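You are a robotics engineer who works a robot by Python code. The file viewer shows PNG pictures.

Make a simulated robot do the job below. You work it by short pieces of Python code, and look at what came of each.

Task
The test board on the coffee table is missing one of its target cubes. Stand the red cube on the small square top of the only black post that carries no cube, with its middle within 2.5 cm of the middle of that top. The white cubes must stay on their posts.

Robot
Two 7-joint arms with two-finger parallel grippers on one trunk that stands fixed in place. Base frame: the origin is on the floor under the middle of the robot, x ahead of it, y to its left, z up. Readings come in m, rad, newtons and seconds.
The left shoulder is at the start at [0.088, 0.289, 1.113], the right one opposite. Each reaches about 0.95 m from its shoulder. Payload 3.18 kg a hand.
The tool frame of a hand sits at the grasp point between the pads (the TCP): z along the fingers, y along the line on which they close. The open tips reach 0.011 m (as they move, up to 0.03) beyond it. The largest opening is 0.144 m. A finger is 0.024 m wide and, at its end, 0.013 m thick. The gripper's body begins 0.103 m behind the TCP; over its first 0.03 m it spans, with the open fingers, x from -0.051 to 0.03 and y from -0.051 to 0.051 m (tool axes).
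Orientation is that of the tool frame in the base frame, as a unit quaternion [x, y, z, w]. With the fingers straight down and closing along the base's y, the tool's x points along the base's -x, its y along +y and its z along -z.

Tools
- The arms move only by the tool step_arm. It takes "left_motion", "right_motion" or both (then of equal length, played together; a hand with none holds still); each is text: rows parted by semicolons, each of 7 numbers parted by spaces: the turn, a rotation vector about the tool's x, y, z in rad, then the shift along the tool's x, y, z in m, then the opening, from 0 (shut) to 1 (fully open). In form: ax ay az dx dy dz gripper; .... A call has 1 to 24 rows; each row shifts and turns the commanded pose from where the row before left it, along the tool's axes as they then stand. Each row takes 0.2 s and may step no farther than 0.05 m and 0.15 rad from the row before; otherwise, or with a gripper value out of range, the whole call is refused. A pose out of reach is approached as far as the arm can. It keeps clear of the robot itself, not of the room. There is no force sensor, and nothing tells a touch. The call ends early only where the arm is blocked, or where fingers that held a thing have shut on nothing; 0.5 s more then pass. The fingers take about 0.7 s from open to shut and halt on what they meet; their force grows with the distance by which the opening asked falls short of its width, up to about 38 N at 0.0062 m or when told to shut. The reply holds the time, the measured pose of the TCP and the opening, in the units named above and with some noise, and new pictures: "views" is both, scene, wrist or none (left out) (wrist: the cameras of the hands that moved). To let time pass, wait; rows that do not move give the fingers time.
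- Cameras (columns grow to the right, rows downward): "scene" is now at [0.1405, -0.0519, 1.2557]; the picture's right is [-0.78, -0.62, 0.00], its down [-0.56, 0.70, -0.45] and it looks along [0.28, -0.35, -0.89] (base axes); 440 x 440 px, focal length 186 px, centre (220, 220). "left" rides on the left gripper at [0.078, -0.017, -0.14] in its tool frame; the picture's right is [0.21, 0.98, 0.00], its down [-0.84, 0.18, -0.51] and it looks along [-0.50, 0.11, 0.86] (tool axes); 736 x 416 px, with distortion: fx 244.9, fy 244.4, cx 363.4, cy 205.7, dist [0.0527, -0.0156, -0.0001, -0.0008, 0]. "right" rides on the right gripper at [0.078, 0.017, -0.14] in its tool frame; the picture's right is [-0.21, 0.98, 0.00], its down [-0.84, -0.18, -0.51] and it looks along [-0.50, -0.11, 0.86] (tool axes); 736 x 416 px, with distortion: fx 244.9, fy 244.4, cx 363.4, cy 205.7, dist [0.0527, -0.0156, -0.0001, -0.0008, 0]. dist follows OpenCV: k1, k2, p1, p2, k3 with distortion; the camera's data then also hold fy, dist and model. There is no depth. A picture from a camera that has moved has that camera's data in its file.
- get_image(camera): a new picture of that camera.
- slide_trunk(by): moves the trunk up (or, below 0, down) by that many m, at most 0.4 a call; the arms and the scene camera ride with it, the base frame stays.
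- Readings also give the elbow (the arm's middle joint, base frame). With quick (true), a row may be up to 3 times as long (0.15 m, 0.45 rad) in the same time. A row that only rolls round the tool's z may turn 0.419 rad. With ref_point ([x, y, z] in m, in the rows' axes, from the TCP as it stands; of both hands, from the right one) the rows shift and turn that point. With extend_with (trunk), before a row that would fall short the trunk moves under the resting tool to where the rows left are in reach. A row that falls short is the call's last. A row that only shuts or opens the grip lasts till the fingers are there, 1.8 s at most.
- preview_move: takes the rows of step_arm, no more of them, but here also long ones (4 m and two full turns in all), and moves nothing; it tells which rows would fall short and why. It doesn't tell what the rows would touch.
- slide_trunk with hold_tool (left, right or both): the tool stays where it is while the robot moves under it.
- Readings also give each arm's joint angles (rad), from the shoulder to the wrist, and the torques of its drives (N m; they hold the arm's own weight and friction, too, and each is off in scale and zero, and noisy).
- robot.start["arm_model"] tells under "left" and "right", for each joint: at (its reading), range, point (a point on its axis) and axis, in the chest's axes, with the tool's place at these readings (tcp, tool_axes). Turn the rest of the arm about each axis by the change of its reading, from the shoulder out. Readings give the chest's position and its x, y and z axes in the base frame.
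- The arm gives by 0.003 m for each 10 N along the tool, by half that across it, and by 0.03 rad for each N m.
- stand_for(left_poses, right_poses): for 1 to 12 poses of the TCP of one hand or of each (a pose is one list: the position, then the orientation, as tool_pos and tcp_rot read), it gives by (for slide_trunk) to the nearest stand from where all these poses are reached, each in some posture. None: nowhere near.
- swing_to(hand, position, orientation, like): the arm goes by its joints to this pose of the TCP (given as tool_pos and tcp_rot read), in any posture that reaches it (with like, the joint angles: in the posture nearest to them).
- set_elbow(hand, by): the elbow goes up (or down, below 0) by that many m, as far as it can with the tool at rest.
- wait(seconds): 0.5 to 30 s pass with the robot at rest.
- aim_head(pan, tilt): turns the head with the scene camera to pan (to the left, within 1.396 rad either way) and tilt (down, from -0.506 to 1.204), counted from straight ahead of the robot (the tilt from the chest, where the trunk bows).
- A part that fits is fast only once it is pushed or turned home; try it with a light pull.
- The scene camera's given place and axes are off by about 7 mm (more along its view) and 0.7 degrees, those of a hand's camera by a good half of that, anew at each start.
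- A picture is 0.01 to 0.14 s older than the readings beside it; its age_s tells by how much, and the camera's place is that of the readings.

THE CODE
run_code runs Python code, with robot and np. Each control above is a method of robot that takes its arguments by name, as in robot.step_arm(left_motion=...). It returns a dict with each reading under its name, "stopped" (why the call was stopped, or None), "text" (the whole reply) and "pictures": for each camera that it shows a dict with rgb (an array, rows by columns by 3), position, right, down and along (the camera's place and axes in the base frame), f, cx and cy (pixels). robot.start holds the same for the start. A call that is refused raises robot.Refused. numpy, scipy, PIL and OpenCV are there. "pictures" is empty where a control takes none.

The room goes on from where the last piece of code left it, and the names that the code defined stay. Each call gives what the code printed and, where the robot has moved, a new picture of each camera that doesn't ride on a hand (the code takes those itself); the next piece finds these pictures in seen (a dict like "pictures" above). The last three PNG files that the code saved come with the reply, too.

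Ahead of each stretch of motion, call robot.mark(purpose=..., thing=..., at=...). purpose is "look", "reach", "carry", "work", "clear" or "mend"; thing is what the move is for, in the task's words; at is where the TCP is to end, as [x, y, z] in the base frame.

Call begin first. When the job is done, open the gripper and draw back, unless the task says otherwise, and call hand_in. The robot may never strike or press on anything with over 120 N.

Request:
begin()

```text
The code runs in /workdir/runs/start0.
time: 0.0
left_tool_pos: [0.4916, -0.0464, 1.0308]
left_tcp_rot: [-0.001, 1.0, 0.0, -0.001]
left_width: 0.1441
left_joint angles: [2.129, 0.07, -1.55, 1.511, -1.862, 2.007, -2.346]
left_joint torques: [24.85, 5.24, 7.01, -2.46, -0.06, 0.09, -0.06]
left_elbow: [0.4267, 0.2869, 1.2478]
right_tool_pos: [0.3402, -0.4055, 0.871]
right_tcp_rot: [0.0, 1.0, 0.0, 0.0]
right_width: 0.1436
right_joint angles: [0.054, 2.346, -0.206, 2.51, 2.087, -0.895, 1.021]
right_joint torques: [8.4, 10.64, 5.31, -2.16, 0.11, 0.04, 0.06]
right_elbow: [0.1533, -0.5542, 1.3567]
trunk travel left (down, up): [-0.196, 0.174]
chest position: [0.0678, -0.0005, 1.1167]
chest axes: [[0.9836, 0.0004, -0.1801], [-0.0004, 1.0, 0.0], [0.1801, 0.0001, 0.9836]]
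head pan, tilt: [-0.899, 1.107]
at 0 s; pictures: scene
```

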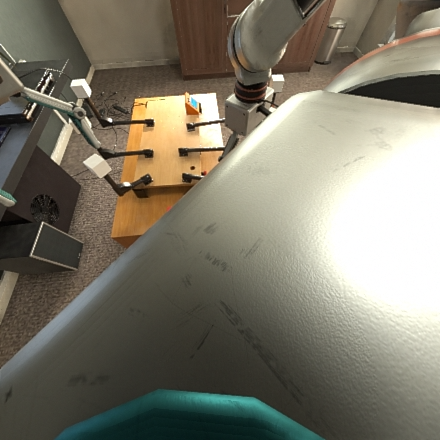

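```python
from PIL import Image
import json
print({k:v for k,v in robot.start.items() if k not in ('pictures','text')})
P={}
for c in ['scene','left','right']:
    r=robot.get_image(camera=c)
    p=r['pictures'][c]; P[c]=p
    print(c,{k:v for k,v in p.items() if k!='rgb'})
    im=Image.fromarray(p['rgb']); im=im.resize((im.width*2,im.height*2),Image.LANCZOS); im.save(c+'.png')
```

```text
{'stopped': None, 'time': 0.0, 'left_tool_pos': [0.4916, -0.0464, 1.0308], 'left_tcp_rot': [-0.001, 1.0, 0.0, -0.001], 'left_width': 0.1441, 'left_joint angles': [2.129, 0.07, -1.55, 1.511, -1.862, 2.007, -2.346], 'left_joint torques': [24.85, 5.24, 7.01, -2.46, -0.06, 0.09, -0.06], 'left_elbow': [0.4267, 0.2869, 1.2478], 'right_tool_pos': [0.3402, -0.4055, 0.871], 'right_tcp_rot': [0.0, 1.0, 0.0, 0.0], 'right_width': 0.1436, 'right_joint angles': [0.054, 2.346, -0.206, 2.51, 2.087, -0.895, 1.021], 'right_joint torques': [8.4, 10.64, 5.31, -2.16, 0.11, 0.04, 0.06], 'right_elbow': [0.1533, -0.5542, 1.3567], 'trunk travel left (down, up)': [-0.196, 0.174], 'chest position': [0.0678, -0.0005, 1.1167], 'chest axes': [[0.9836, 0.0004, -0.1801], [-0.0004, 1.0, 0.0], [0.1801, 0.0001, 0.9836]], 'head pan, tilt': [-0.899, 1.107], 'arm_model': {'left': {'at': [2.12948, 0.07016, -1.54915, 1.51233, -1.86192, 2.0073, -2.34642], 'range': [[-1.15192, 2.96706], [-0.40143, 2.56563], [-2.56563, 2.56563], [0.03491, 2.51327], [-2.86234, 2.86234], [-2.86234, 2.86234], [-3.00197, 3.00197]], 'point': [[0.02, 0.2156, 0.0], [0.02, 0.2886, 0.0], [0.1124, 0.2962, 0.0577], [0.3294, 0.2829, 0.1942], [0.3662, 0.1803, 0.2199], [0.3884, -0.0463, 0.2396], [0.3983, -0.0463, 0.1855]], 'axis': [[0.0, -1.0, 0.0], [-0.5301, 0.0, 0.8479], [-0.8459, -0.07, -0.5288], [0.5312, -0.0215, -0.8469], [-0.0973, 0.9915, -0.0862], [0.5173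, 0.6076, 0.6026], [-0.1797, 0.0005, 0.9837]], 'slides': [False, False, False, False, False, False, False], 'tcp': [0.4335, -0.0464, -0.0073], 'tool_axes': [[-0.9837, -0.0018, -0.1797], [-0.0017, 1.0, -0.0008], [0.1797, -0.0005, -0.9837]]}, 'right': {'at': [0.05411, 2.34642, -0.20665, 2.50926, 2.08759, -0.89466, 1.02137], 'range': [[-1.15192, 2.96706], [-0.40143, 2.56563], [-2.56563, 2.56563], [0.03491, 2.51327], [-2.86234, 2.86234], [-2.86234, 2.86234], [-3.00197, 3.00197]], 'point': [[0.02, -0.2156, 0.0], [0.02, -0.2886, 0.0], [0.0159, -0.3666, 0.0763], [0.0371, -0.553, 0.2516], [0.1271, -0.517, 0.1955], [0.2671, -0.4048, 0.0541], [0.277, -0.4048, 0.0]], 'axis': [[0.0, -1.0, 0.0], [-0.9985, 0.0, -0.054], [-0.0378, -0.714, 0.6991], [0.1672, 0.6852, 0.7089], [0.6128, 0.491, -0.6192], [0.8164, -0.4525, -0.3587], [0.1803, -0.0003, -0.9836]], 'slides': [False, False, False, False, False, False, False], 'tcp': [0.3124, -0.4049, -0.1928], 'tool_axes': [[-0.9836, 0.0002, -0.1803], [0.0003, 1.0, -0.0003], [0.1803, -0.0003, -0.9836]]}}}
scene {'position': array([ 0.1405, -0.0519,  1.2557]), 'right': array([-0.7828, -0.6223,  0.    ]), 'down': array([-0.5565,  0.6999, -0.4477]), 'along': array([ 0.2786, -0.3504, -0.8942]), 'f': 186.2, 'cx': 220.0, 'cy': 220.0, 'age_s': 0.029}
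left {'position': array([ 0.4151, -0.0634,  1.1703]), 'right': array([-2.120e-01,  9.773e-01, -7.000e-04]), 'down': array([0.8419, 0.1831, 0.5076]), 'along': array([ 0.4962,  0.107 , -0.8615]), 'f': 244.9, 'cx': 363.4, 'cy': 205.7, 'fy': 244.4, 'dist': array([ 0.0527, -0.0156, -0.0001, -0.0008,  0.    ]), 'model': 'radial', 'age_s': 0.036}
right {'position': array([ 0.2626, -0.3875,  1.0102]), 'right': array([0.2084, 0.978 , 0.    ]), 'down': array([ 0.8414, -0.1793,  0.5098]), 'along': array([ 0.4986, -0.1062, -0.8603]), 'f': 244.9, 'cx': 363.4, 'cy': 205.7, 'fy': 244.4, 'dist': array([ 0.0527, -0.0156, -0.0001, -0.0008,  0.    ]), 'model': 'radial', 'age_s': 0.017}
at 0 s; pictures: scene.png, left.png, right.png
```

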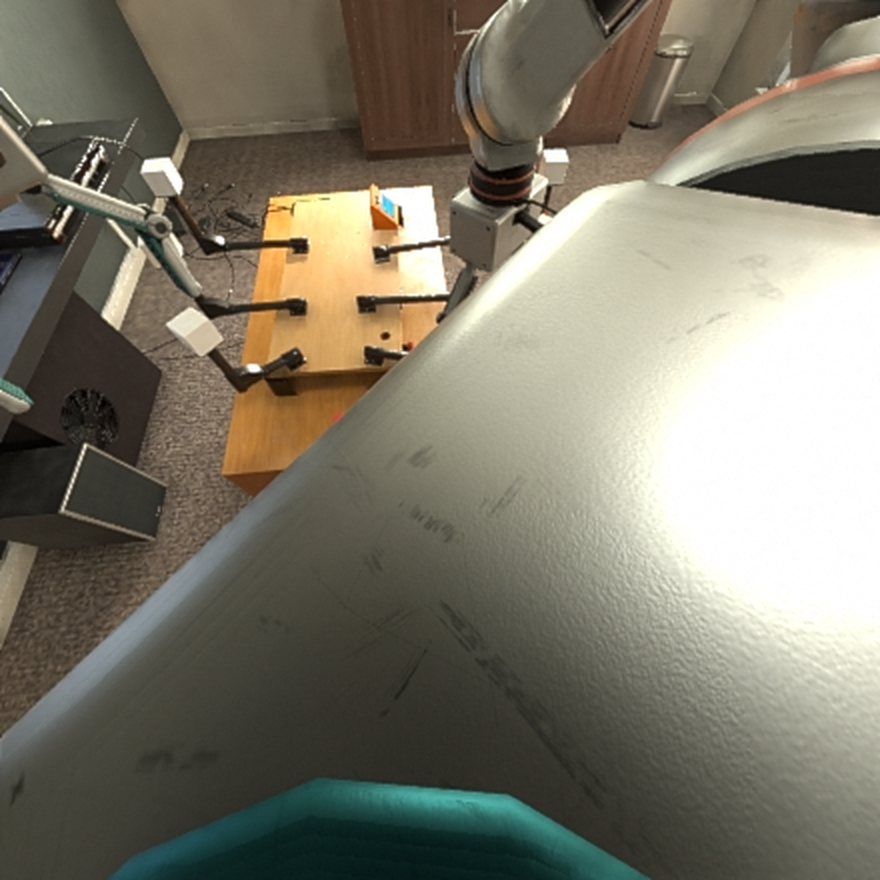

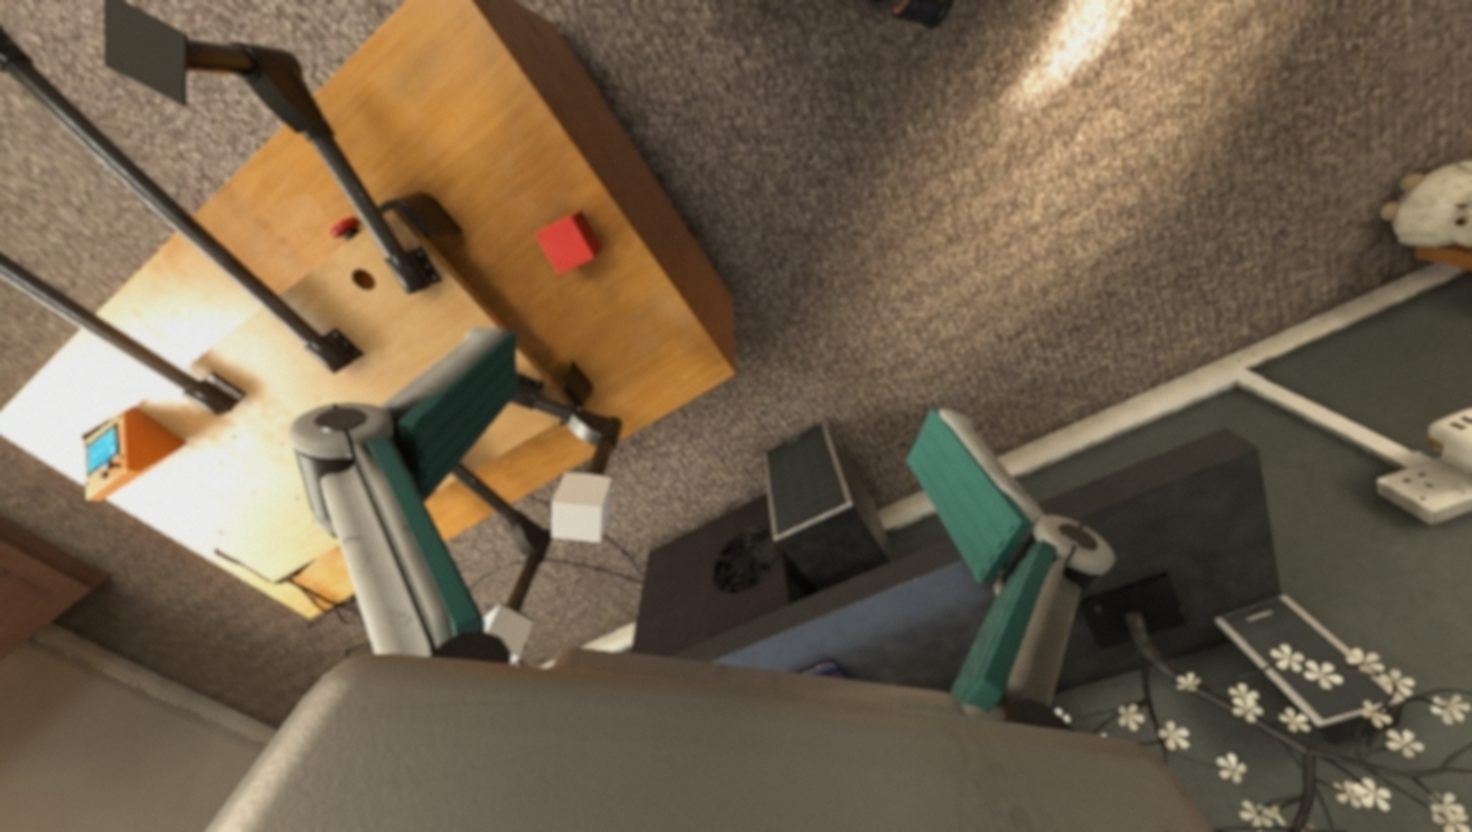

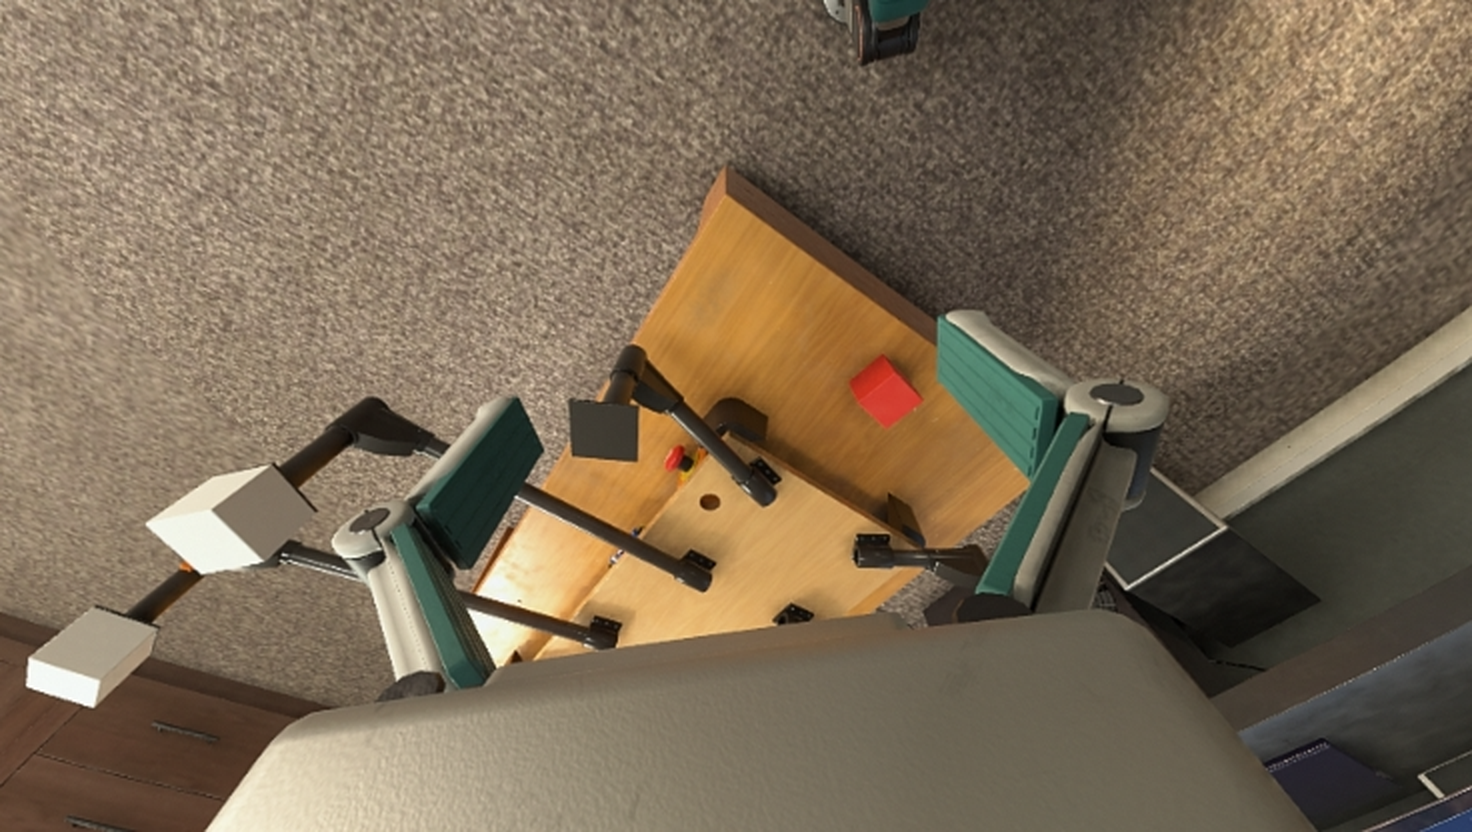

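```python
import cv2
from scipy.spatial.transform import Rotation as Rot
def crop(p,x0,y0,x1,y1,s,name,grid=10):
    im=Image.fromarray(p['rgb'][y0:y1,x0:x1]).resize(((x1-x0)*s,(y1-y0)*s),Image.BICUBIC)
    from PIL import ImageDraw
    d=ImageDraw.Draw(im)
    for x in range((x0//grid+1)*grid,x1,grid):
        X=(x-x0+.5)*s; d.line([(X,0),(X,8)],fill=(0,255,255)); d.text((X-8,9),str(x),fill=(0,255,255))
    for y in range((y0//grid+1)*grid,y1,grid):
        Y=(y-y0+.5)*s; d.line([(0,Y),(8,Y)],fill=(0,255,255)); d.text((10,Y-5),str(y),fill=(0,255,255))
    for x in range((x0//grid+1)*grid,x1,grid):
        for y in range((y0//grid+1)*grid,y1,grid):
            X=(x-x0+.5)*s;Y=(y-y0+.5)*s; d.point([(X,Y),(X+1,Y),(X,Y+1),(X-1,Y),(X,Y-1)],fill=(0,255,255))
    if name: im.save(name)
    return im
def ray(p,u,v):
    K=np.array([[p['f'],0,p['cx']],[0,p.get('fy',p['f']),p['cy']],[0,0,1.]])
    x,y=cv2.undistortPoints(np.array([[[u,v]]],float),K,np.array(p.get('dist',np.zeros(5)),float))[0,0]
    d=x*p['right']+y*p['down']+p['along']; return np.array(p['position']),d/np.linalg.norm(d)
def proj(p,X):
    X=np.atleast_2d(X)-p['position']
    c=np.stack([X@p['right'],X@p['down'],X@p['along']],1)
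    K=np.array([[p['f'],0,p['cx']],[0,p.get('fy',p['f']),p['cy']],[0,0,1.]])
    return cv2.projectPoints(c,np.zeros(3),np.zeros(3),K,np.array(p.get('dist',np.zeros(5)),float))[0][:,0]
def tri(*obs):
    A=np.zeros((3,3));b=np.zeros(3);R=[]
    for p,u,v in obs:
        o,d=ray(p,u,v);M=np.eye(3)-np.outer(d,d);A+=M;b+=M@o;R.append((o,M))
    X=np.linalg.solve(A,b);return X,[round(float(np.linalg.norm(M@(X-o))),4) for o,M in R]
def onz(p,u,v,z):
    o,d=ray(p,u,v);return o+d*(z-o[2])/d[2]
def side(ims,name):
    W=sum(i.width for i in ims);H=max(i.height for i in ims);o=Image.new('RGB',(W,H));x=0
    for i in ims:o.paste(i,(x,0));x+=i.width
    o.save(name)
side([crop(P['left'],255,92,315,152,12,None),crop(P['right'],412,165,472,225,12,None)],'a.png')
side([crop(P['left'],40,0,120,70,9,None),crop(P['right'],270,165,345,245,9,None)],'b.png')
```

```text
at 0 s; pictures: a.png, b.png
```

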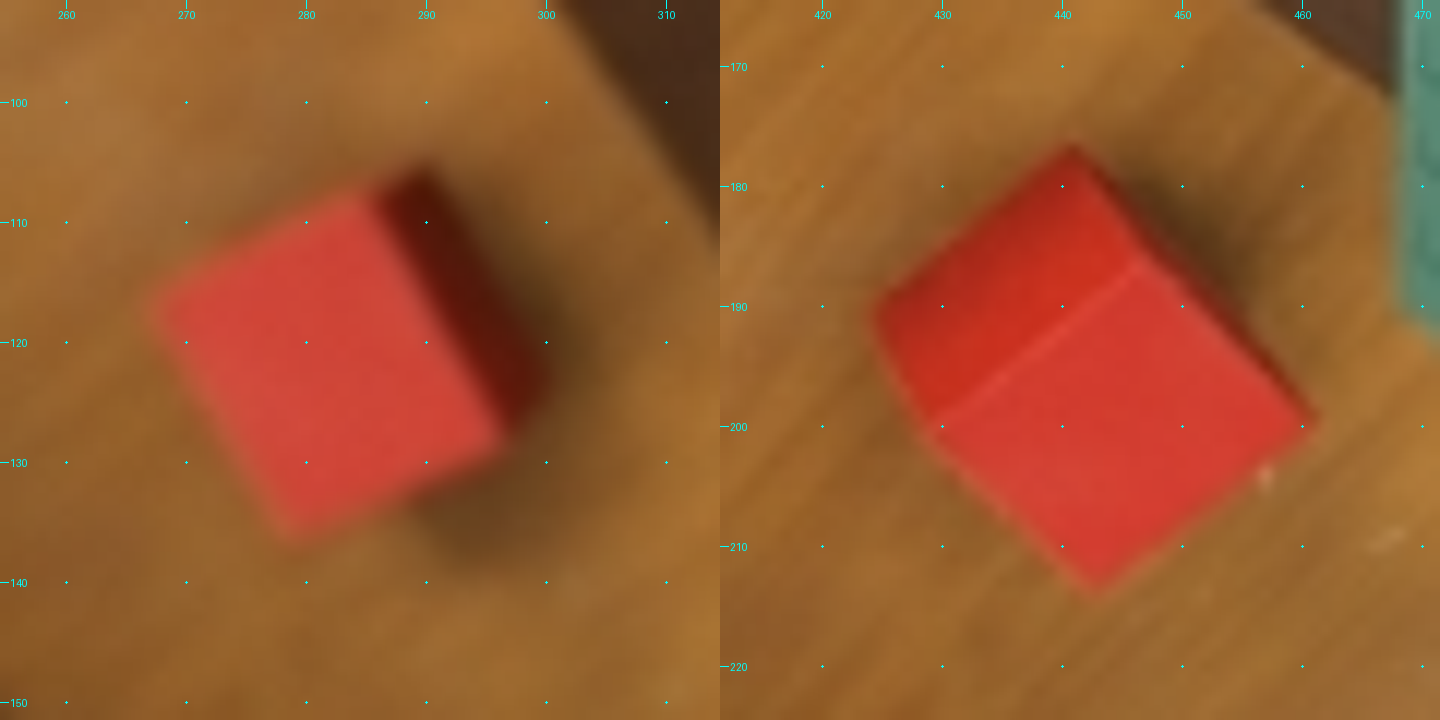

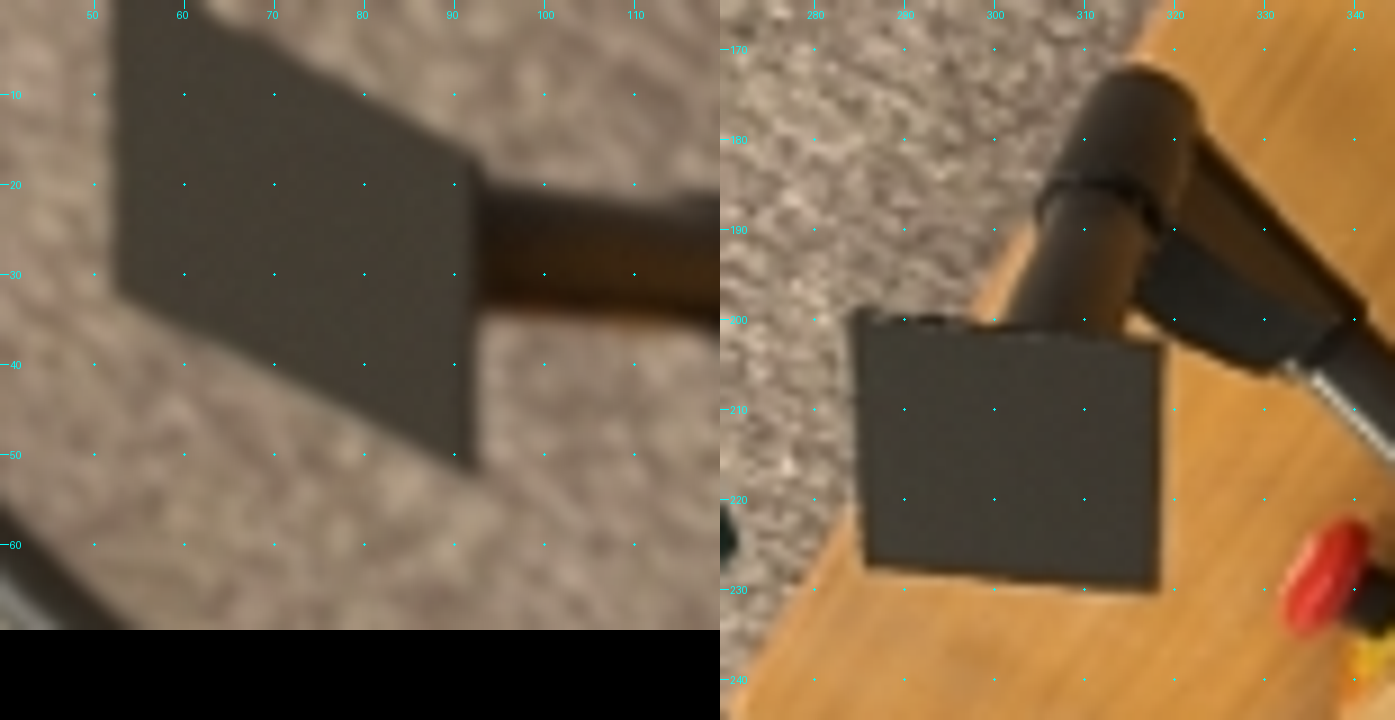

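```python
np.set_printoptions(precision=4,suppress=True)
L,R,S=P['left'],P['right'],P['scene']
cub=[]
for l,r in [((284.5,107.5),(446.5,186)),((296.7,128.3),(461,200)),((278.7,137.3),(443,214.5)),((266.7,117),(428.5,200.3)),((290,105),(441,176.3))]:
    X,e=tri((L,*l),(R,*r));cub.append(X);print('cube',X,e)
cub=np.array(cub);print(cub[:4].mean(0),[np.linalg.norm(cub[i]-cub[(i+1)%4]) for i in range(4)])
pl=[]
for l,r in [((92,17.5),(319,203)),((92,52),(318.3,230.5)),((52,32),(285.5,227.5))]:
    X,e=tri((L,*l),(R,*r));pl.append(X);print('plate',X,e)
print(onz(R,284,199.5,np.mean(pl,0)[2]))
for n,l,r in [('hole',(363/2,279/2),(710/2,501/2)),('estop',(343/2,227/2),(675/2,459/2)),('foot',(412/2,280/2),(764/2,494/2)),('elbow',(285/2,66/2),(632/2,360/2)),('foot2',(335/2,362/2),(703/2,582/2))]:
    print(n,*tri((L,*l),(R,*r)))
for n,l,s in [('hole',(363/2,279/2),(385/2,336/2)),('tablecorner',(733/2,372/2),(223/2,473/2)),('white near',(578/2,520/2),(188/2,324/2)),('white mid',(505/2,635/2),(157/2,165/2))]:
    print(n,*tri((L,*l),(S,*s)))
print(tri((R,75/2,685/2),(S,555/2,156/2)))
```

```text
cube [ 0.5655 -0.2449  0.4685] [0.0015, 0.0015]
cube [ 0.6135 -0.2104  0.4669] [0.001, 0.001]
cube [ 0.6486 -0.2571  0.4679] [0.002, 0.002]
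cube [ 0.6003 -0.2906  0.4651] [0.0029, 0.0029]
cube [ 0.5662 -0.2437  0.4126] [0.0029, 0.0029]
[ 0.607  -0.2508  0.4671] [np.float64(0.05915287099805723), np.float64(0.05846967075519926), np.float64(0.05889184291917373), np.float64(0.057520518695997745)]
plate [ 0.4549 -0.5077  0.6489] [0.0041, 0.0041]
plate [ 0.5094 -0.5256  0.6479] [0.0025, 0.0025]
plate [ 0.4919 -0.5827  0.6467] [0.0032, 0.0032]
[ 0.4328 -0.5605  0.6479]
hole [ 0.7076 -0.5074  0.4846] [0.0025, 0.0025]
estop [ 0.655  -0.5478  0.4445] [0.0028, 0.0028]
foot [ 0.6827 -0.4279  0.5159] [0.001, 0.001]
elbow [ 0.4743 -0.5455  0.4933] [0.0026, 0.0026]
foot2 [ 0.83   -0.5448  0.5149] [0.0014, 0.0014]
hole [ 0.732  -0.5421  0.4302] [0.0027, 0.0027]
tablecorner [0.7904 0.0237 0.3723] [0.0054, 0.0054]
white near [ 0.9517 -0.1715  0.6316] [0.0022, 0.0022]
white mid [ 0.431  -0.1039  1.1426] [0.0367, 0.0367]
(array([ 0.5643, -1.0325,  0.75  ]), [0.0035, 0.0035])
at 0 s; pictures: none, as the robot has not moved
```

```python
R0=Rot.from_quat([0,1,0,0])
def ori(yaw): return Rot.from_euler('z',yaw,degrees=True)*R0
def mkrows(p0,r0,poses):
    rows=[];p=np.array(p0,float);r=r0
    for q,rq,g in poses:
        d=r.inv().apply(np.array(q)-p);a=(r.inv()*rq).as_rotvec()
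        rows.append(' '.join('%.5f'%v for v in [*a,*d,g]));p=np.array(q,float);r=rq
    return '; '.join(rows)
p0=np.array(robot.start['right_tool_pos']);r0=Rot.from_quat(robot.start['right_tcp_rot'])
for yaw,y2 in [(36,-18),(36,72),(-54,-18)]:
    poses=[([.607,-.251,.56],ori(yaw),.7),([.607,-.251,.44],ori(yaw),.7),([.6,-.26,.62],ori(yaw),.7),([.54,-.4,.74],ori((yaw+y2)/2),.7),([.472,-.544,.74],ori(y2),.7),([.472,-.544,.68],ori(y2),.7)]
    print(yaw,y2,robot.preview_move(right_motion=mkrows(p0,r0,poses))['text'])
    print(robot.stand_for(right_poses=[[*q,*r.as_quat()] for q,r,g in poses])['text'])
```

```text
36 -18 every row is in reach
by: -0.1
36 72 every row is in reach
by: -0.1
-54 -18 every row is in reach
by: -0.1
at 0 s; pictures: scene
```

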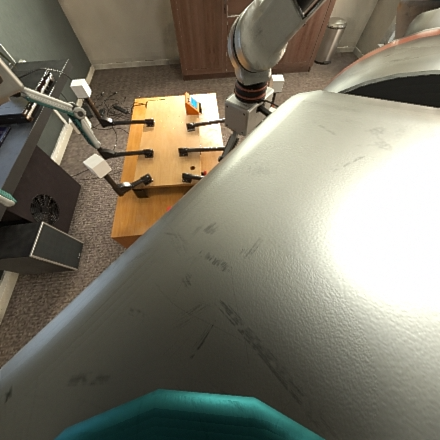

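```python
print(robot.preview_move(right_motion=mkrows(p0,r0,poses)))
M=robot.start['arm_model']['right']
def fk(q,st=robot.start,M=M):
    Rm=np.eye(3);t=np.zeros(3);pts=[]
    for i in range(7):
        a=np.array(M['axis'][i]);pt=np.array(M['point'][i]);pts.append(Rm@pt+t)
        Ri=Rot.from_rotvec(a/np.linalg.norm(a)*(q[i]-M['at'][i])).as_matrix()
        t=Rm@(pt-Ri@pt)+t;Rm=Rm@Ri
    C=np.array(st['chest axes']).T;c=np.array(st['chest position'])
    return C@(Rm@np.array(M['tcp'])+t)+c, C@Rm@np.array(M['tool_axes']).T, np.array(pts)@C.T+c
print(fk(robot.start['right_joint angles']))
from scipy.optimize import least_squares
rg=np.array(M['range'])
def ik(p,r,q0,st=robot.start):
    def f(q):
        a,b,_=fk(q,st);return np.r_[(a-p)*10,Rot.from_matrix(b.T@r.as_matrix()).as_rotvec()*3,(q-q0)*.02]
    s=least_squares(f,np.clip(q0,rg[:,0]+1e-3,rg[:,1]-1e-3),bounds=(rg[:,0],rg[:,1]));return s.x,np.linalg.norm(s.fun[:6])
for yaw in (36,-54):
    q=np.array(robot.start['right_joint angles'])
    for s in np.linspace(0,1,11)[1:]:
        q,e=ik(p0+(np.array([.607,-.251,.56])-p0)*s,ori(yaw*s),q)
    print(yaw,q,e)
    q,e=ik(np.array([.607,-.251,.44]),ori(yaw),q);print(q,e,fk(q)[2][3])
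    for z in (.43,.41,.39,.37):
        print(z,robot.preview_move(right_motion=mkrows(p0,r0,[([.607,-.251,.56],ori(yaw),.7),([.615,-.251,z],ori(yaw),.7)]))['text'])
for n,uv in [('board c1',(737/2,437/2)),('board c2',(925/2,548/2))]: print(n,onz(R,*uv,.47))
for uv in [(728/2,190/2),(935/2,340/2)]: print('table',onz(R,*uv,.41))
```

```text
{'stopped': None, 'text': 'every row is in reach', 'every row is in reach': '', 'pictures': {}}
(array([ 0.3404, -0.405 ,  0.8708]), array([[-0.9999, -0.002 ,  0.0002],
       [-0.0021,  1.    , -0.0002],
       [-0.0002, -0.0002, -0.9999]]), array([[ 0.0876, -0.2161,  1.1131],
       [ 0.0876, -0.2891,  1.1131],
       [ 0.0973, -0.3671,  1.1889],
       [ 0.1498, -0.5536,  1.3574],
       [ 0.2282, -0.5174,  1.286 ],
       [ 0.3403, -0.4049,  1.1218],
       [ 0.3403, -0.4049,  1.0668]]))
36 [-1.1519  2.5656  0.5132  1.7246  1.7981 -0.5722  0.5287] 1.1424990039933283
[-1.1519  2.5656  0.3741  1.7606  1.6226 -0.3685  0.579 ] 2.0967069419301287 [ 0.3973 -0.4776  1.1582]
0.43 every row is in reach
0.41 every row is in reach
0.39 right hand would fall short: row 2 (row 2: the arm is stretched; short by 0.007 m and 0.0 rad; the last pose is in reach with the trunk moved by -0.05 m; with extend_with the robot looks for a place from which the rows are in reach)
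0.37 right hand would fall short: row 2 (row 2: the arm is stretched; short by 0.027 m and 0.0 rad; the last pose is in reach with the trunk moved by -0.1 m; with extend_with the robot looks for a place from which the rows are in reach)
-54 [-1.1519  2.5656  0.5133  1.7246  1.7981 -0.5721  2.0995] 1.1429288956057655
[-1.1519  2.5656  0.3742  1.7606  1.6224 -0.3684  2.1499] 2.0970031524325248 [ 0.3973 -0.4776  1.1582]
0.43 every row is in reach
0.41 every row is in reach
0.39 right hand would fall short: row 2 (row 2: the arm is stretched; short by 0.007 m and 0.0 rad; the last pose is in reach with the trunk moved by -0.05 m; with extend_with the robot looks for a place from which the rows are in reach)
0.37 right hand would fall short: row 2 (row 2: the arm is stretched; short by 0.027 m and 0.0 rad; the last pose is in reach with the trunk moved by -0.1 m; with extend_with the robot looks for a place from which the rows are in reach)
board c1 [ 0.6171 -0.4492  0.47  ]
board c2 [ 0.8744 -0.2104  0.47  ]
table [ 0.3298 -0.4003  0.41  ]
table [ 0.5612 -0.1743  0.41  ]
at 0 s; pictures: scene
```

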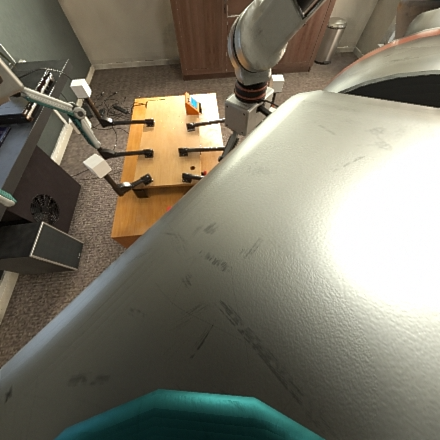

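```python
def ease(n):
    t=(np.arange(n)+.5)/n; v=np.minimum(1,np.minimum(t,1-t)/.28); v=np.sin(v*np.pi/2); return np.cumsum(v)/v.sum()
def bez(ctrl,ss):
    ctrl=np.array(ctrl,float);t=np.linspace(0,1,400)[:,None,None];c=np.repeat(ctrl[None],400,0)
    while c.shape[1]>1:c=c[:,:-1]*(1-t)+c[:,1:]*t
    c=c[:,0];l=np.r_[0,np.cumsum(np.linalg.norm(np.diff(c,axis=0),axis=1))]
    return np.stack([np.interp(ss*l[-1],l,c[:,k]) for k in range(3)],1)
ss=ease(14);tgt=np.array([.607,-.251,.55])
pts=bez([p0,[.59,-.26,.72],tgt],ss)
poses=[(q,ori(-54*s),1-.3*s) for q,s in zip(pts,ss)]
print(np.linalg.norm(np.diff(np.r_[[p0],pts],axis=0),axis=1))
ext=[([.607,-.251,z],ori(-54),.7) for z in (.52,.49,.46,.435)]
pv=robot.preview_move(right_motion=mkrows(p0,r0,poses+ext))['text'];print(pv)
def show(r):
    print(r['text'])
    if 'right' in r['pictures']:
        im=Image.fromarray(r['pictures']['right']['rgb']); im.resize((im.width*2,im.height*2),Image.LANCZOS).save('right.png')
if pv=='every row is in reach':
    robot.mark(purpose='reach',thing='red cube',at=[.607,-.251,.44])
    r1=robot.step_arm(right_motion=mkrows(p0,r0,poses),views='wrist');show(r1)
    cp,cr=poses[-1][:2]
```

```text
[0.0082 0.0234 0.0348 0.0407 0.0413 0.0413 0.0413 0.0413 0.0413 0.0413
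 0.0407 0.0348 0.0233 0.0082]
right hand would fall short: row 10, 11, 12, 13, 14, 15, 16, 17, 18 (row 10: joint 1, 2 at its end (1 is at the shoulder); short by 0.037 m and 0.07 rad; another posture of the arm reaches the last pose; with extend_with the robot looks for a place from which the rows are in reach)
at 0 s; pictures: scene
```

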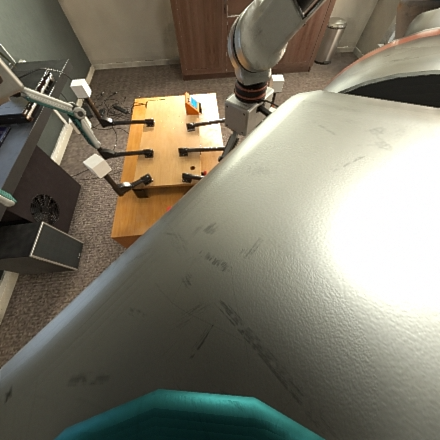

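```python
for yaw in (-54,36):
  for mid in [(p0+tgt)/2,[.5,-.33,.72],[.42,-.33,.66],[.38,-.33,.66],[.42,-.27,.7]]:
    pts=bez([p0,mid,tgt],ss)
    poses=[(q,ori(yaw*s),1-.3*s) for q,s in zip(pts,ss)]
    ext=[([.607,-.251,z],ori(yaw),.7) for z in (.52,.49,.46,.435)]
    print(yaw,mid,robot.preview_move(right_motion=mkrows(p0,r0,poses+ext))['text'][:150])
rng=np.random.default_rng(0);sols=[]
qs=np.array(robot.start['right_joint angles'])
for i in range(60):
    q,e=ik(tgt,ori(-54),rng.uniform(rg[:,0],rg[:,1]))
    if e<.01: sols.append((np.abs(q-qs).max(),q,fk(q)[2][3]))
for s in sorted(sols,key=lambda s:s[0]):print(round(s[0],2),s[1].round(2),s[2].round(2))
```

```text
-54 [ 0.4736 -0.3283  0.7105] right hand would fall short: row 10, 11, 12, 13, 14, 15, 16, 17, 18 (row 10: joint 1, 2 at its end (1 is at the shoulder); short by 0.032 m and 0.07 r
-54 [0.5, -0.33, 0.72] right hand would fall short: row 10, 11, 12, 13, 14, 15, 16, 17, 18 (row 10: joint 1, 2 at its end (1 is at the shoulder); short by 0.03 m and 0.07 ra
-54 [0.42, -0.33, 0.66] right hand would fall short: row 10, 11, 12, 13, 14, 15, 16, 17, 18 (row 10: joint 1, 2 at its end (1 is at the shoulder); short by 0.042 m and 0.087 
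-54 [0.38, -0.33, 0.66] right hand would fall short: row 9, 10, 11, 12, 13, 14, 15, 16, 17, 18 (row 9: joint 1, 2 at its end (1 is at the shoulder); short by 0.008 m and 0.01
-54 [0.42, -0.27, 0.7] right hand would fall short: row 9, 10, 11, 12, 13, 14, 15, 16, 17, 18 (row 9: joint 1, 2 at its end (1 is at the shoulder); short by 0.006 m and 0.01
36 [ 0.4736 -0.3283  0.7105] right hand would fall short: row 10, 11, 12, 13, 14, 15, 16, 17, 18 (row 10: joint 1, 2 at its end (1 is at the shoulder); short by 0.032 m and 0.035 
36 [0.5, -0.33, 0.72] right hand would fall short: row 10, 11, 12, 13, 14, 15, 16, 17, 18 (row 10: joint 1, 2 at its end (1 is at the shoulder); short by 0.031 m and 0.035 
36 [0.42, -0.33, 0.66] right hand would fall short: row 10, 11, 12, 13, 14, 15, 16, 17, 18 (row 10: joint 1, 2 at its end (1 is at the shoulder); short by 0.042 m and 0.052 
36 [0.38, -0.33, 0.66] right hand would fall short: row 9, 10, 11, 12, 13, 14, 15, 16, 17, 18 (row 9: joint 1, 2 at its end (1 is at the shoulder); short by 0.008 m and 0.01
36 [0.42, -0.27, 0.7] right hand would fall short: row 9, 10, 11, 12, 13, 14, 15, 16, 17, 18 (row 9: joint 1, 2 at its end (1 is at the shoulder); short by 0.006 m and 0.0 
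1.82 [ 1.15  0.53 -1.46  1.23  1.55 -1.45  2.12] [ 0.36 -0.44  0.93]
1.83 [ 1.36  0.51 -1.83  1.24  1.7  -1.22  2.11] [ 0.39 -0.44  0.98]
1.84 [ 1.37  0.51 -1.87  1.24  1.71 -1.2   2.1 ] [ 0.39 -0.44  0.98]
1.85 [ 1.41  0.5  -1.93  1.23  1.74 -1.15  2.1 ] [ 0.4  -0.44  0.99]
1.87 [ 0.95  0.47 -1.1   1.23  1.4  -1.66  2.1 ] [ 0.33 -0.43  0.88]
1.89 [ 0.91  0.45 -1.01  1.24  1.36 -1.71  2.09] [ 0.33 -0.42  0.87]
2.1 [ 1.59  0.39 -2.31  1.24  1.95 -0.9   2.02] [ 0.43 -0.41  1.04]
2.12 [ 1.6   0.39 -2.32  1.24  1.96 -0.89  2.01] [ 0.43 -0.41  1.04]
2.28 [ 1.67  0.32 -2.49  1.23  2.09 -0.77  1.94] [ 0.44 -0.38  1.06]
2.29 [ 0.63  0.06 -0.2   1.23  0.83 -2.05  1.8 ] [ 0.27 -0.3   0.8 ]
2.47 [ 0.62 -0.12  0.07  1.23  0.55 -2.05  1.61] [ 0.27 -0.25  0.8 ]
2.65 [ 0.66 -0.3   0.35  1.23  0.23 -1.97  1.37] [ 0.28 -0.19  0.82]
2.75 [ 0.71 -0.4   0.54  1.23  0.02 -1.89  1.23] [ 0.28 -0.16  0.83]
2.75 [ 0.71 -0.4   0.54  1.23  0.03 -1.89  1.23] [ 0.28 -0.16  0.83]
3.43 [ 1.7   0.28 -2.57  1.23 -1.35  0.72 -1.61] [ 0.44 -0.37  1.07]
3.54 [ 0.68  0.21 -0.44  1.23  2.86  1.99 -2.52] [ 0.28 -0.35  0.81]
3.84 [ 1.56  0.42 -2.23  1.24 -1.75  0.95 -1.61] [ 0.42 -0.42  1.03]
3.84 [ 1.56  0.42 -2.22  1.24 -1.76  0.96 -1.61] [ 0.42 -0.42  1.03]
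3.89 [ 0.62 -0.08  0.01  1.23  2.37  2.06 -2.87] [ 0.27 -0.26  0.8 ]
4.02 [ 0.64 -0.22  0.22  1.23  2.17  2.02 -3.  ] [ 0.27 -0.22  0.81]
4.5 [ 1.16  0.53 -1.48  1.24 -2.41  1.43 -1.85] [ 0.36 -0.44  0.93]
4.68 [ 1.04  0.51 -1.27  1.24 -2.59  1.56 -1.95] [ 0.35 -0.44  0.9 ]
4.82 [ 0.96  0.48 -1.11  1.24 -2.73  1.65 -2.04] [ 0.33 -0.43  0.88]
at 0 s; pictures: scene
```

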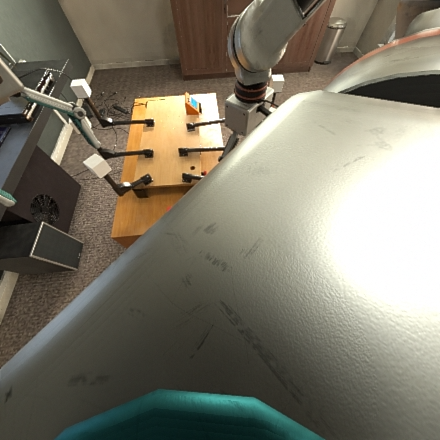

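```python
for z in (.70,.75): print('white',onz(R,205/2,520/2,z),onz(R,62/2,688/2,z))
for T,yaw in [([.607,-.251,.55],-54),([.607,-.251,.6],36),([.56,-.28,.72],-54),([.52,-.30,.76],-40),([.52,-.30,.76],25)]:
  for seed in ([1.15,.53,-1.46,1.23,1.55,-1.45,2.12],[.9,.8,-1.1,1.9,1.5,-1.5,1.6],[.6,.9,-.9,2,1.5,-1.5,1.6]):
    q,e=ik(np.array(T),ori(yaw),np.array(seed));print(T,yaw,q.round(2),round(e,4),fk(q)[2][3].round(2))
    print('   ',[tuple(fk(qs+(q-qs)*s)[0].round(2).tolist())+(round(float(np.degrees(np.arccos(-fk(qs+(q-qs)*s)[1][2,2])))),) for s in (.15,.3,.45,.6,.75,.9)])
```

```text
white [ 0.4546 -0.8602  0.7   ] [ 0.6258 -1.169   0.7   ]
white [ 0.4237 -0.784   0.75  ] [ 0.5672 -1.0431  0.75  ]
[0.607, -0.251, 0.55] -54 [ 1.15  0.53 -1.46  1.23  1.55 -1.45  2.12] 0.0 [ 0.36 -0.44  0.93]
    [(0.4, -0.46, 0.85, 9), (0.43, -0.5, 0.8, 14), (0.46, -0.5, 0.72, 16), (0.49, -0.45, 0.64, 16), (0.53, -0.38, 0.58, 13), (0.57, -0.3, 0.55, 7)]
[0.607, -0.251, 0.55] -54 [ 0.99  0.49 -1.17  1.23  1.43 -1.62  2.1 ] 0.0002 [ 0.34 -0.43  0.89]
    [(0.4, -0.46, 0.85, 9), (0.44, -0.5, 0.81, 13), (0.47, -0.51, 0.73, 14), (0.51, -0.48, 0.65, 13), (0.54, -0.4, 0.59, 10), (0.58, -0.31, 0.55, 5)]
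[0.607, -0.251, 0.55] -54 [ 0.9   0.45 -1.    1.23  1.36 -1.71  2.08] 0.0003 [ 0.32 -0.42  0.87]
    [(0.41, -0.46, 0.86, 9), (0.45, -0.5, 0.81, 13), (0.49, -0.52, 0.74, 14), (0.52, -0.49, 0.66, 12), (0.55, -0.42, 0.6, 9), (0.59, -0.32, 0.56, 4)]
[0.607, -0.251, 0.6] 36 [ 1.2   0.58 -1.44  1.36  1.61 -1.56  0.64] 0.0003 [ 0.36 -0.46  0.95]
    [(0.39, -0.46, 0.85, 8), (0.42, -0.49, 0.81, 13), (0.45, -0.49, 0.74, 15), (0.49, -0.44, 0.67, 15), (0.53, -0.37, 0.62, 13), (0.57, -0.3, 0.6, 7)]
[0.607, -0.251, 0.6] 36 [ 1.06  0.55 -1.2   1.36  1.54 -1.72  0.64] 0.0003 [ 0.35 -0.46  0.92]
    [(0.39, -0.46, 0.86, 8), (0.43, -0.49, 0.81, 12), (0.46, -0.5, 0.75, 13), (0.5, -0.46, 0.68, 13), (0.54, -0.39, 0.63, 11), (0.58, -0.31, 0.6, 6)]
[0.607, -0.251, 0.6] 36 [ 0.98  0.52 -1.06  1.36  1.49 -1.81  0.63] 0.0004 [ 0.33 -0.45  0.89]
    [(0.4, -0.46, 0.86, 7), (0.43, -0.49, 0.82, 11), (0.47, -0.5, 0.75, 12), (0.5, -0.47, 0.69, 12), (0.54, -0.4, 0.63, 9), (0.58, -0.31, 0.6, 5)]
[0.56, -0.28, 0.72] -54 [ 1.4   0.82 -1.49  1.76  1.83 -1.73  2.43] 0.0002 [ 0.34 -0.53  1.02]
    [(0.37, -0.45, 0.86, 6), (0.39, -0.46, 0.83, 11), (0.41, -0.45, 0.79, 14), (0.44, -0.41, 0.75, 15), (0.48, -0.36, 0.72, 14), (0.53, -0.31, 0.71, 7)]
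[0.56, -0.28, 0.72] -54 [ 1.24  0.8  -1.28  1.77  1.82 -1.89  2.47] 0.0003 [ 0.33 -0.53  0.99]
    [(0.37, -0.44, 0.86, 5), (0.39, -0.47, 0.83, 9), (0.41, -0.46, 0.79, 11), (0.45, -0.43, 0.75, 12), (0.48, -0.38, 0.72, 11), (0.53, -0.32, 0.71, 6)]
[0.56, -0.28, 0.72] -54 [ 1.13  0.77 -1.12  1.77  1.81 -2.01  2.49] 0.0004 [ 0.32 -0.52  0.96]
    [(0.37, -0.44, 0.86, 5), (0.39, -0.47, 0.83, 8), (0.42, -0.46, 0.79, 10), (0.45, -0.43, 0.75, 10), (0.49, -0.38, 0.73, 9), (0.53, -0.32, 0.71, 5)]
[0.52, -0.3, 0.76] -40 [ 1.45  0.95 -1.48  1.95  1.91 -1.8   2.27] 0.0002 [ 0.32 -0.57  1.04]
    [(0.36, -0.44, 0.86, 5), (0.37, -0.45, 0.84, 9), (0.39, -0.44, 0.81, 13), (0.42, -0.41, 0.78, 14), (0.45, -0.37, 0.76, 13), (0.49, -0.32, 0.75, 7)]
[0.52, -0.3, 0.76] -40 [ 1.29  0.93 -1.28  1.95  1.92 -1.94  2.31] 0.0003 [ 0.31 -0.56  1.01]
    [(0.36, -0.44, 0.86, 4), (0.37, -0.45, 0.84, 7), (0.39, -0.45, 0.81, 10), (0.42, -0.42, 0.78, 12), (0.45, -0.38, 0.76, 10), (0.49, -0.33, 0.75, 6)]
[0.52, -0.3, 0.76] -40 [ 1.17  0.9  -1.13  1.95  1.93 -2.05  2.34] 0.0004 [ 0.3  -0.56  0.99]
    [(0.36, -0.44, 0.86, 4), (0.37, -0.45, 0.84, 6), (0.39, -0.45, 0.81, 9), (0.42, -0.42, 0.78, 10), (0.45, -0.38, 0.76, 9), (0.49, -0.33, 0.75, 5)]
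[0.52, -0.3, 0.76] 25 [ 1.36  0.94 -1.37  1.95  1.91 -1.88  1.16] 0.0002 [ 0.31 -0.56  1.03]
    [(0.36, -0.44, 0.86, 4), (0.37, -0.45, 0.84, 8), (0.39, -0.44, 0.81, 11), (0.42, -0.41, 0.78, 13), (0.45, -0.37, 0.76, 11), (0.49, -0.33, 0.75, 6)]
[0.52, -0.3, 0.76] 25 [ 1.21  0.91 -1.17  1.95  1.92 -2.02  1.2 ] 0.0002 [ 0.3  -0.56  1.  ]
    [(0.36, -0.44, 0.86, 4), (0.37, -0.45, 0.84, 7), (0.39, -0.45, 0.81, 9), (0.42, -0.42, 0.78, 10), (0.45, -0.38, 0.76, 9), (0.49, -0.33, 0.75, 5)]
[0.52, -0.3, 0.76] 25 [ 1.1   0.88 -1.03  1.95  1.94 -2.13  1.24] 0.0002 [ 0.3  -0.55  0.97]
    [(0.36, -0.44, 0.86, 3), (0.37, -0.45, 0.84, 6), (0.39, -0.45, 0.81, 8), (0.41, -0.43, 0.78, 9), (0.45, -0.39, 0.76, 8), (0.49, -0.34, 0.75, 4)]
at 0 s; pictures: none, as the robot has not moved
```

```python
camT={k:r0.inv().apply(R[k]) for k in ('right','down','along')};camT['position']=r0.inv().apply(R['position']-p0)
def vcam(p,r):
    c=dict(R);c.update({k:r.apply(camT[k]) for k in camT});c['position']=c['position']+p;return c
for T,yaw in [([.54,-.28,.76],-54),([.54,-.28,.76],-40),([.56,-.27,.76],-40),([.57,-.27,.76],-35),([.52,-.3,.76],-30)]:
    c=vcam(np.array(T),ori(yaw));print(T,yaw,(proj(c,np.array([[.472,-.544,.648],[.607,-.251,.467]]))*2).round().tolist())
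    q,e=ik(np.array(T),ori(yaw),np.array([1.35,.9,-1.4,1.9,1.9,-1.85,2.3]));print(q.round(2),round(e,4),fk(q)[2][3].round(2))
    print('   ',[tuple(fk(qs+(q-qs)*s)[0].round(2).tolist()) for s in (.15,.3,.45,.6,.75,.9)])
```

```text
[0.54, -0.28, 0.76] -54 [[494.0, 580.0], [812.0, 231.0]]
[ 1.41  0.87 -1.42  1.88  1.92 -1.86  2.53] 0.0001 [ 0.33 -0.55  1.03]
    [(0.36, -0.44, 0.86), (0.38, -0.45, 0.84), (0.4, -0.44, 0.8), (0.43, -0.41, 0.77), (0.47, -0.36, 0.75), (0.51, -0.31, 0.75)]
[0.54, -0.28, 0.76] -40 [[408.0, 534.0], [808.0, 253.0]]
[ 1.39  0.86 -1.39  1.88  1.92 -1.88  2.3 ] 0.0 [ 0.33 -0.55  1.03]
    [(0.36, -0.44, 0.86), (0.38, -0.45, 0.84), (0.4, -0.44, 0.8), (0.43, -0.41, 0.77), (0.47, -0.36, 0.75), (0.51, -0.31, 0.75)]
[0.56, -0.27, 0.76] -40 [[372.0, 529.0], [782.0, 247.0]]
[ 1.4   0.81 -1.39  1.8   1.92 -1.89  2.28] 0.0 [ 0.35 -0.53  1.02]
    [(0.37, -0.44, 0.86), (0.39, -0.46, 0.84), (0.41, -0.45, 0.8), (0.44, -0.41, 0.77), (0.48, -0.36, 0.75), (0.53, -0.3, 0.75)]
[0.57, -0.27, 0.76] -35 [[323.0, 497.0], [772.0, 244.0]]
[ 1.4   0.79 -1.38  1.76  1.93 -1.89  2.17] 0.0001 [ 0.35 -0.53  1.02]
    [(0.37, -0.44, 0.86), (0.39, -0.46, 0.84), (0.42, -0.45, 0.8), (0.45, -0.41, 0.77), (0.49, -0.36, 0.75), (0.54, -0.3, 0.75)]
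[0.52, -0.3, 0.76] -30 [[392.0, 490.0], [834.0, 269.0]]
[ 1.36  0.94 -1.37  1.95  1.91 -1.88  2.12] 0.0 [ 0.31 -0.56  1.03]
    [(0.36, -0.44, 0.86), (0.37, -0.45, 0.84), (0.39, -0.44, 0.81), (0.42, -0.41, 0.78), (0.45, -0.37, 0.76), (0.49, -0.33, 0.75)]
at 0 s; pictures: none, as the robot has not moved
```

```python
T=np.array([.505,-.32,.78]);yaw=-54
c=vcam(T,ori(yaw));print((proj(c,np.array([[.472,-.544,.648],[.607,-.251,.467]]))*2).round().tolist())
q,e=ik(T,ori(yaw),np.array([1.35,.95,-1.4,1.95,1.9,-1.85,2.4]));print(q.round(2),e)
path=np.array([fk(qs+(q-qs)*s)[0] for s in np.linspace(0,1,11)]);print(path[:,2].min())
robot.mark(purpose='reach',thing='red cube',at=[.607,-.251,.44])
r1=robot.swing_to(hand='right',position=T.tolist(),orientation=ori(yaw).as_quat().tolist(),like=q.tolist());print(r1['text'])
g1=robot.get_image(camera='right');R1=g1['pictures']['right'];show(g1)
```

```text
[[564.0, 537.0], [869.0, 198.0]]
[ 1.41  1.02 -1.39  2.02  1.96 -1.88  2.53] 4.288816338601188e-05
0.7726020302971086
time: 3.8
left_tool_pos: [0.4917, -0.0463, 1.0308]
left_tcp_rot: [-0.001, 1.0, 0.0, -0.001]
left_width: 0.1441
left_joint angles: [2.128, 0.07, -1.55, 1.513, -1.862, 2.007, -2.346]
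left_joint torques: [23.79, 4.7, 7.27, -2.14, -0.03, 0.05, -0.13]
left_elbow: [0.4267, 0.2869, 1.2478]
right_tool_pos: [0.5062, -0.3206, 0.78]
right_tcp_rot: [0.454, 0.891, -0.001, 0.0]
right_width: 0.1436
right_joint angles: [1.389, 1.016, -1.367, 2.014, 1.963, -1.892, 2.529]
right_joint torques: [17.43, 2.97, 9.91, 2.58, 0.03, -0.06, 0.11]
right_elbow: [0.2919, -0.5842, 1.0398]
trunk travel left (down, up): [-0.196, 0.174]
chest position: [0.0676, -0.0004, 1.1172]
chest axes: [[0.9839, 0.0, -0.179], [-0.0001, 1.0, -0.0001], [0.179, 0.0001, 0.9839]]
head pan, tilt: [-0.899, 1.107]
taken
at 4 s; pictures: scene, right.png
```

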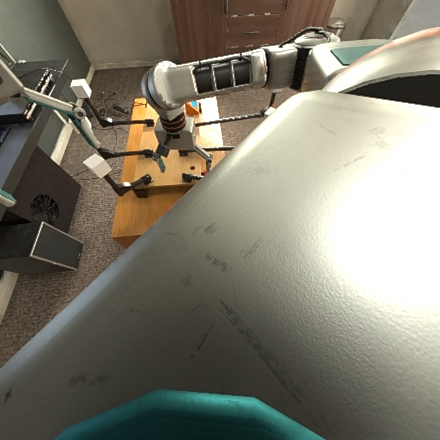

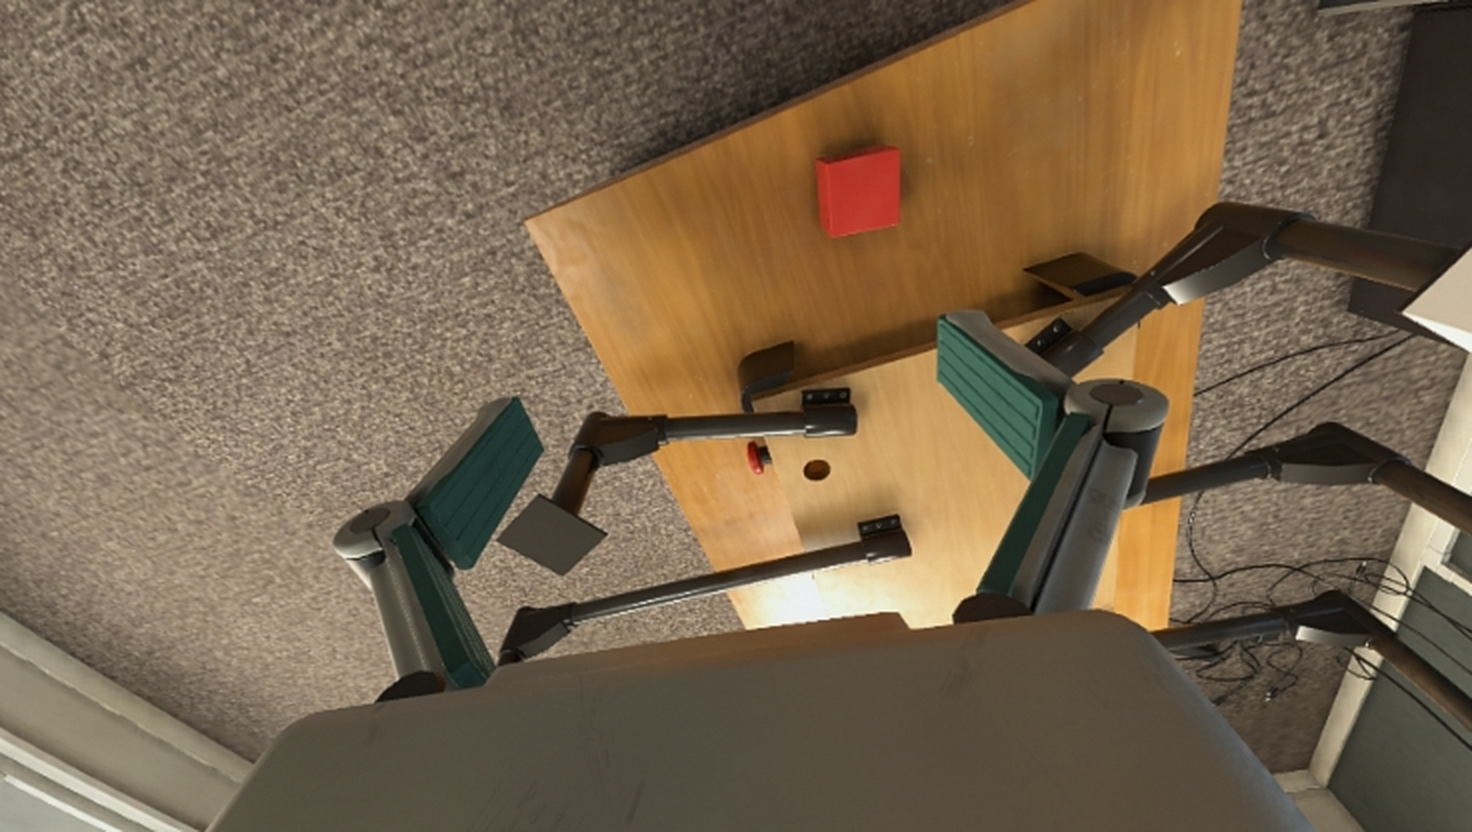

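```python
side([crop(R1,400,65,460,125,12,None),crop(R1,245,238,305,298,12,None)],'a.png')
```

```text
at 4 s; pictures: a.png
```

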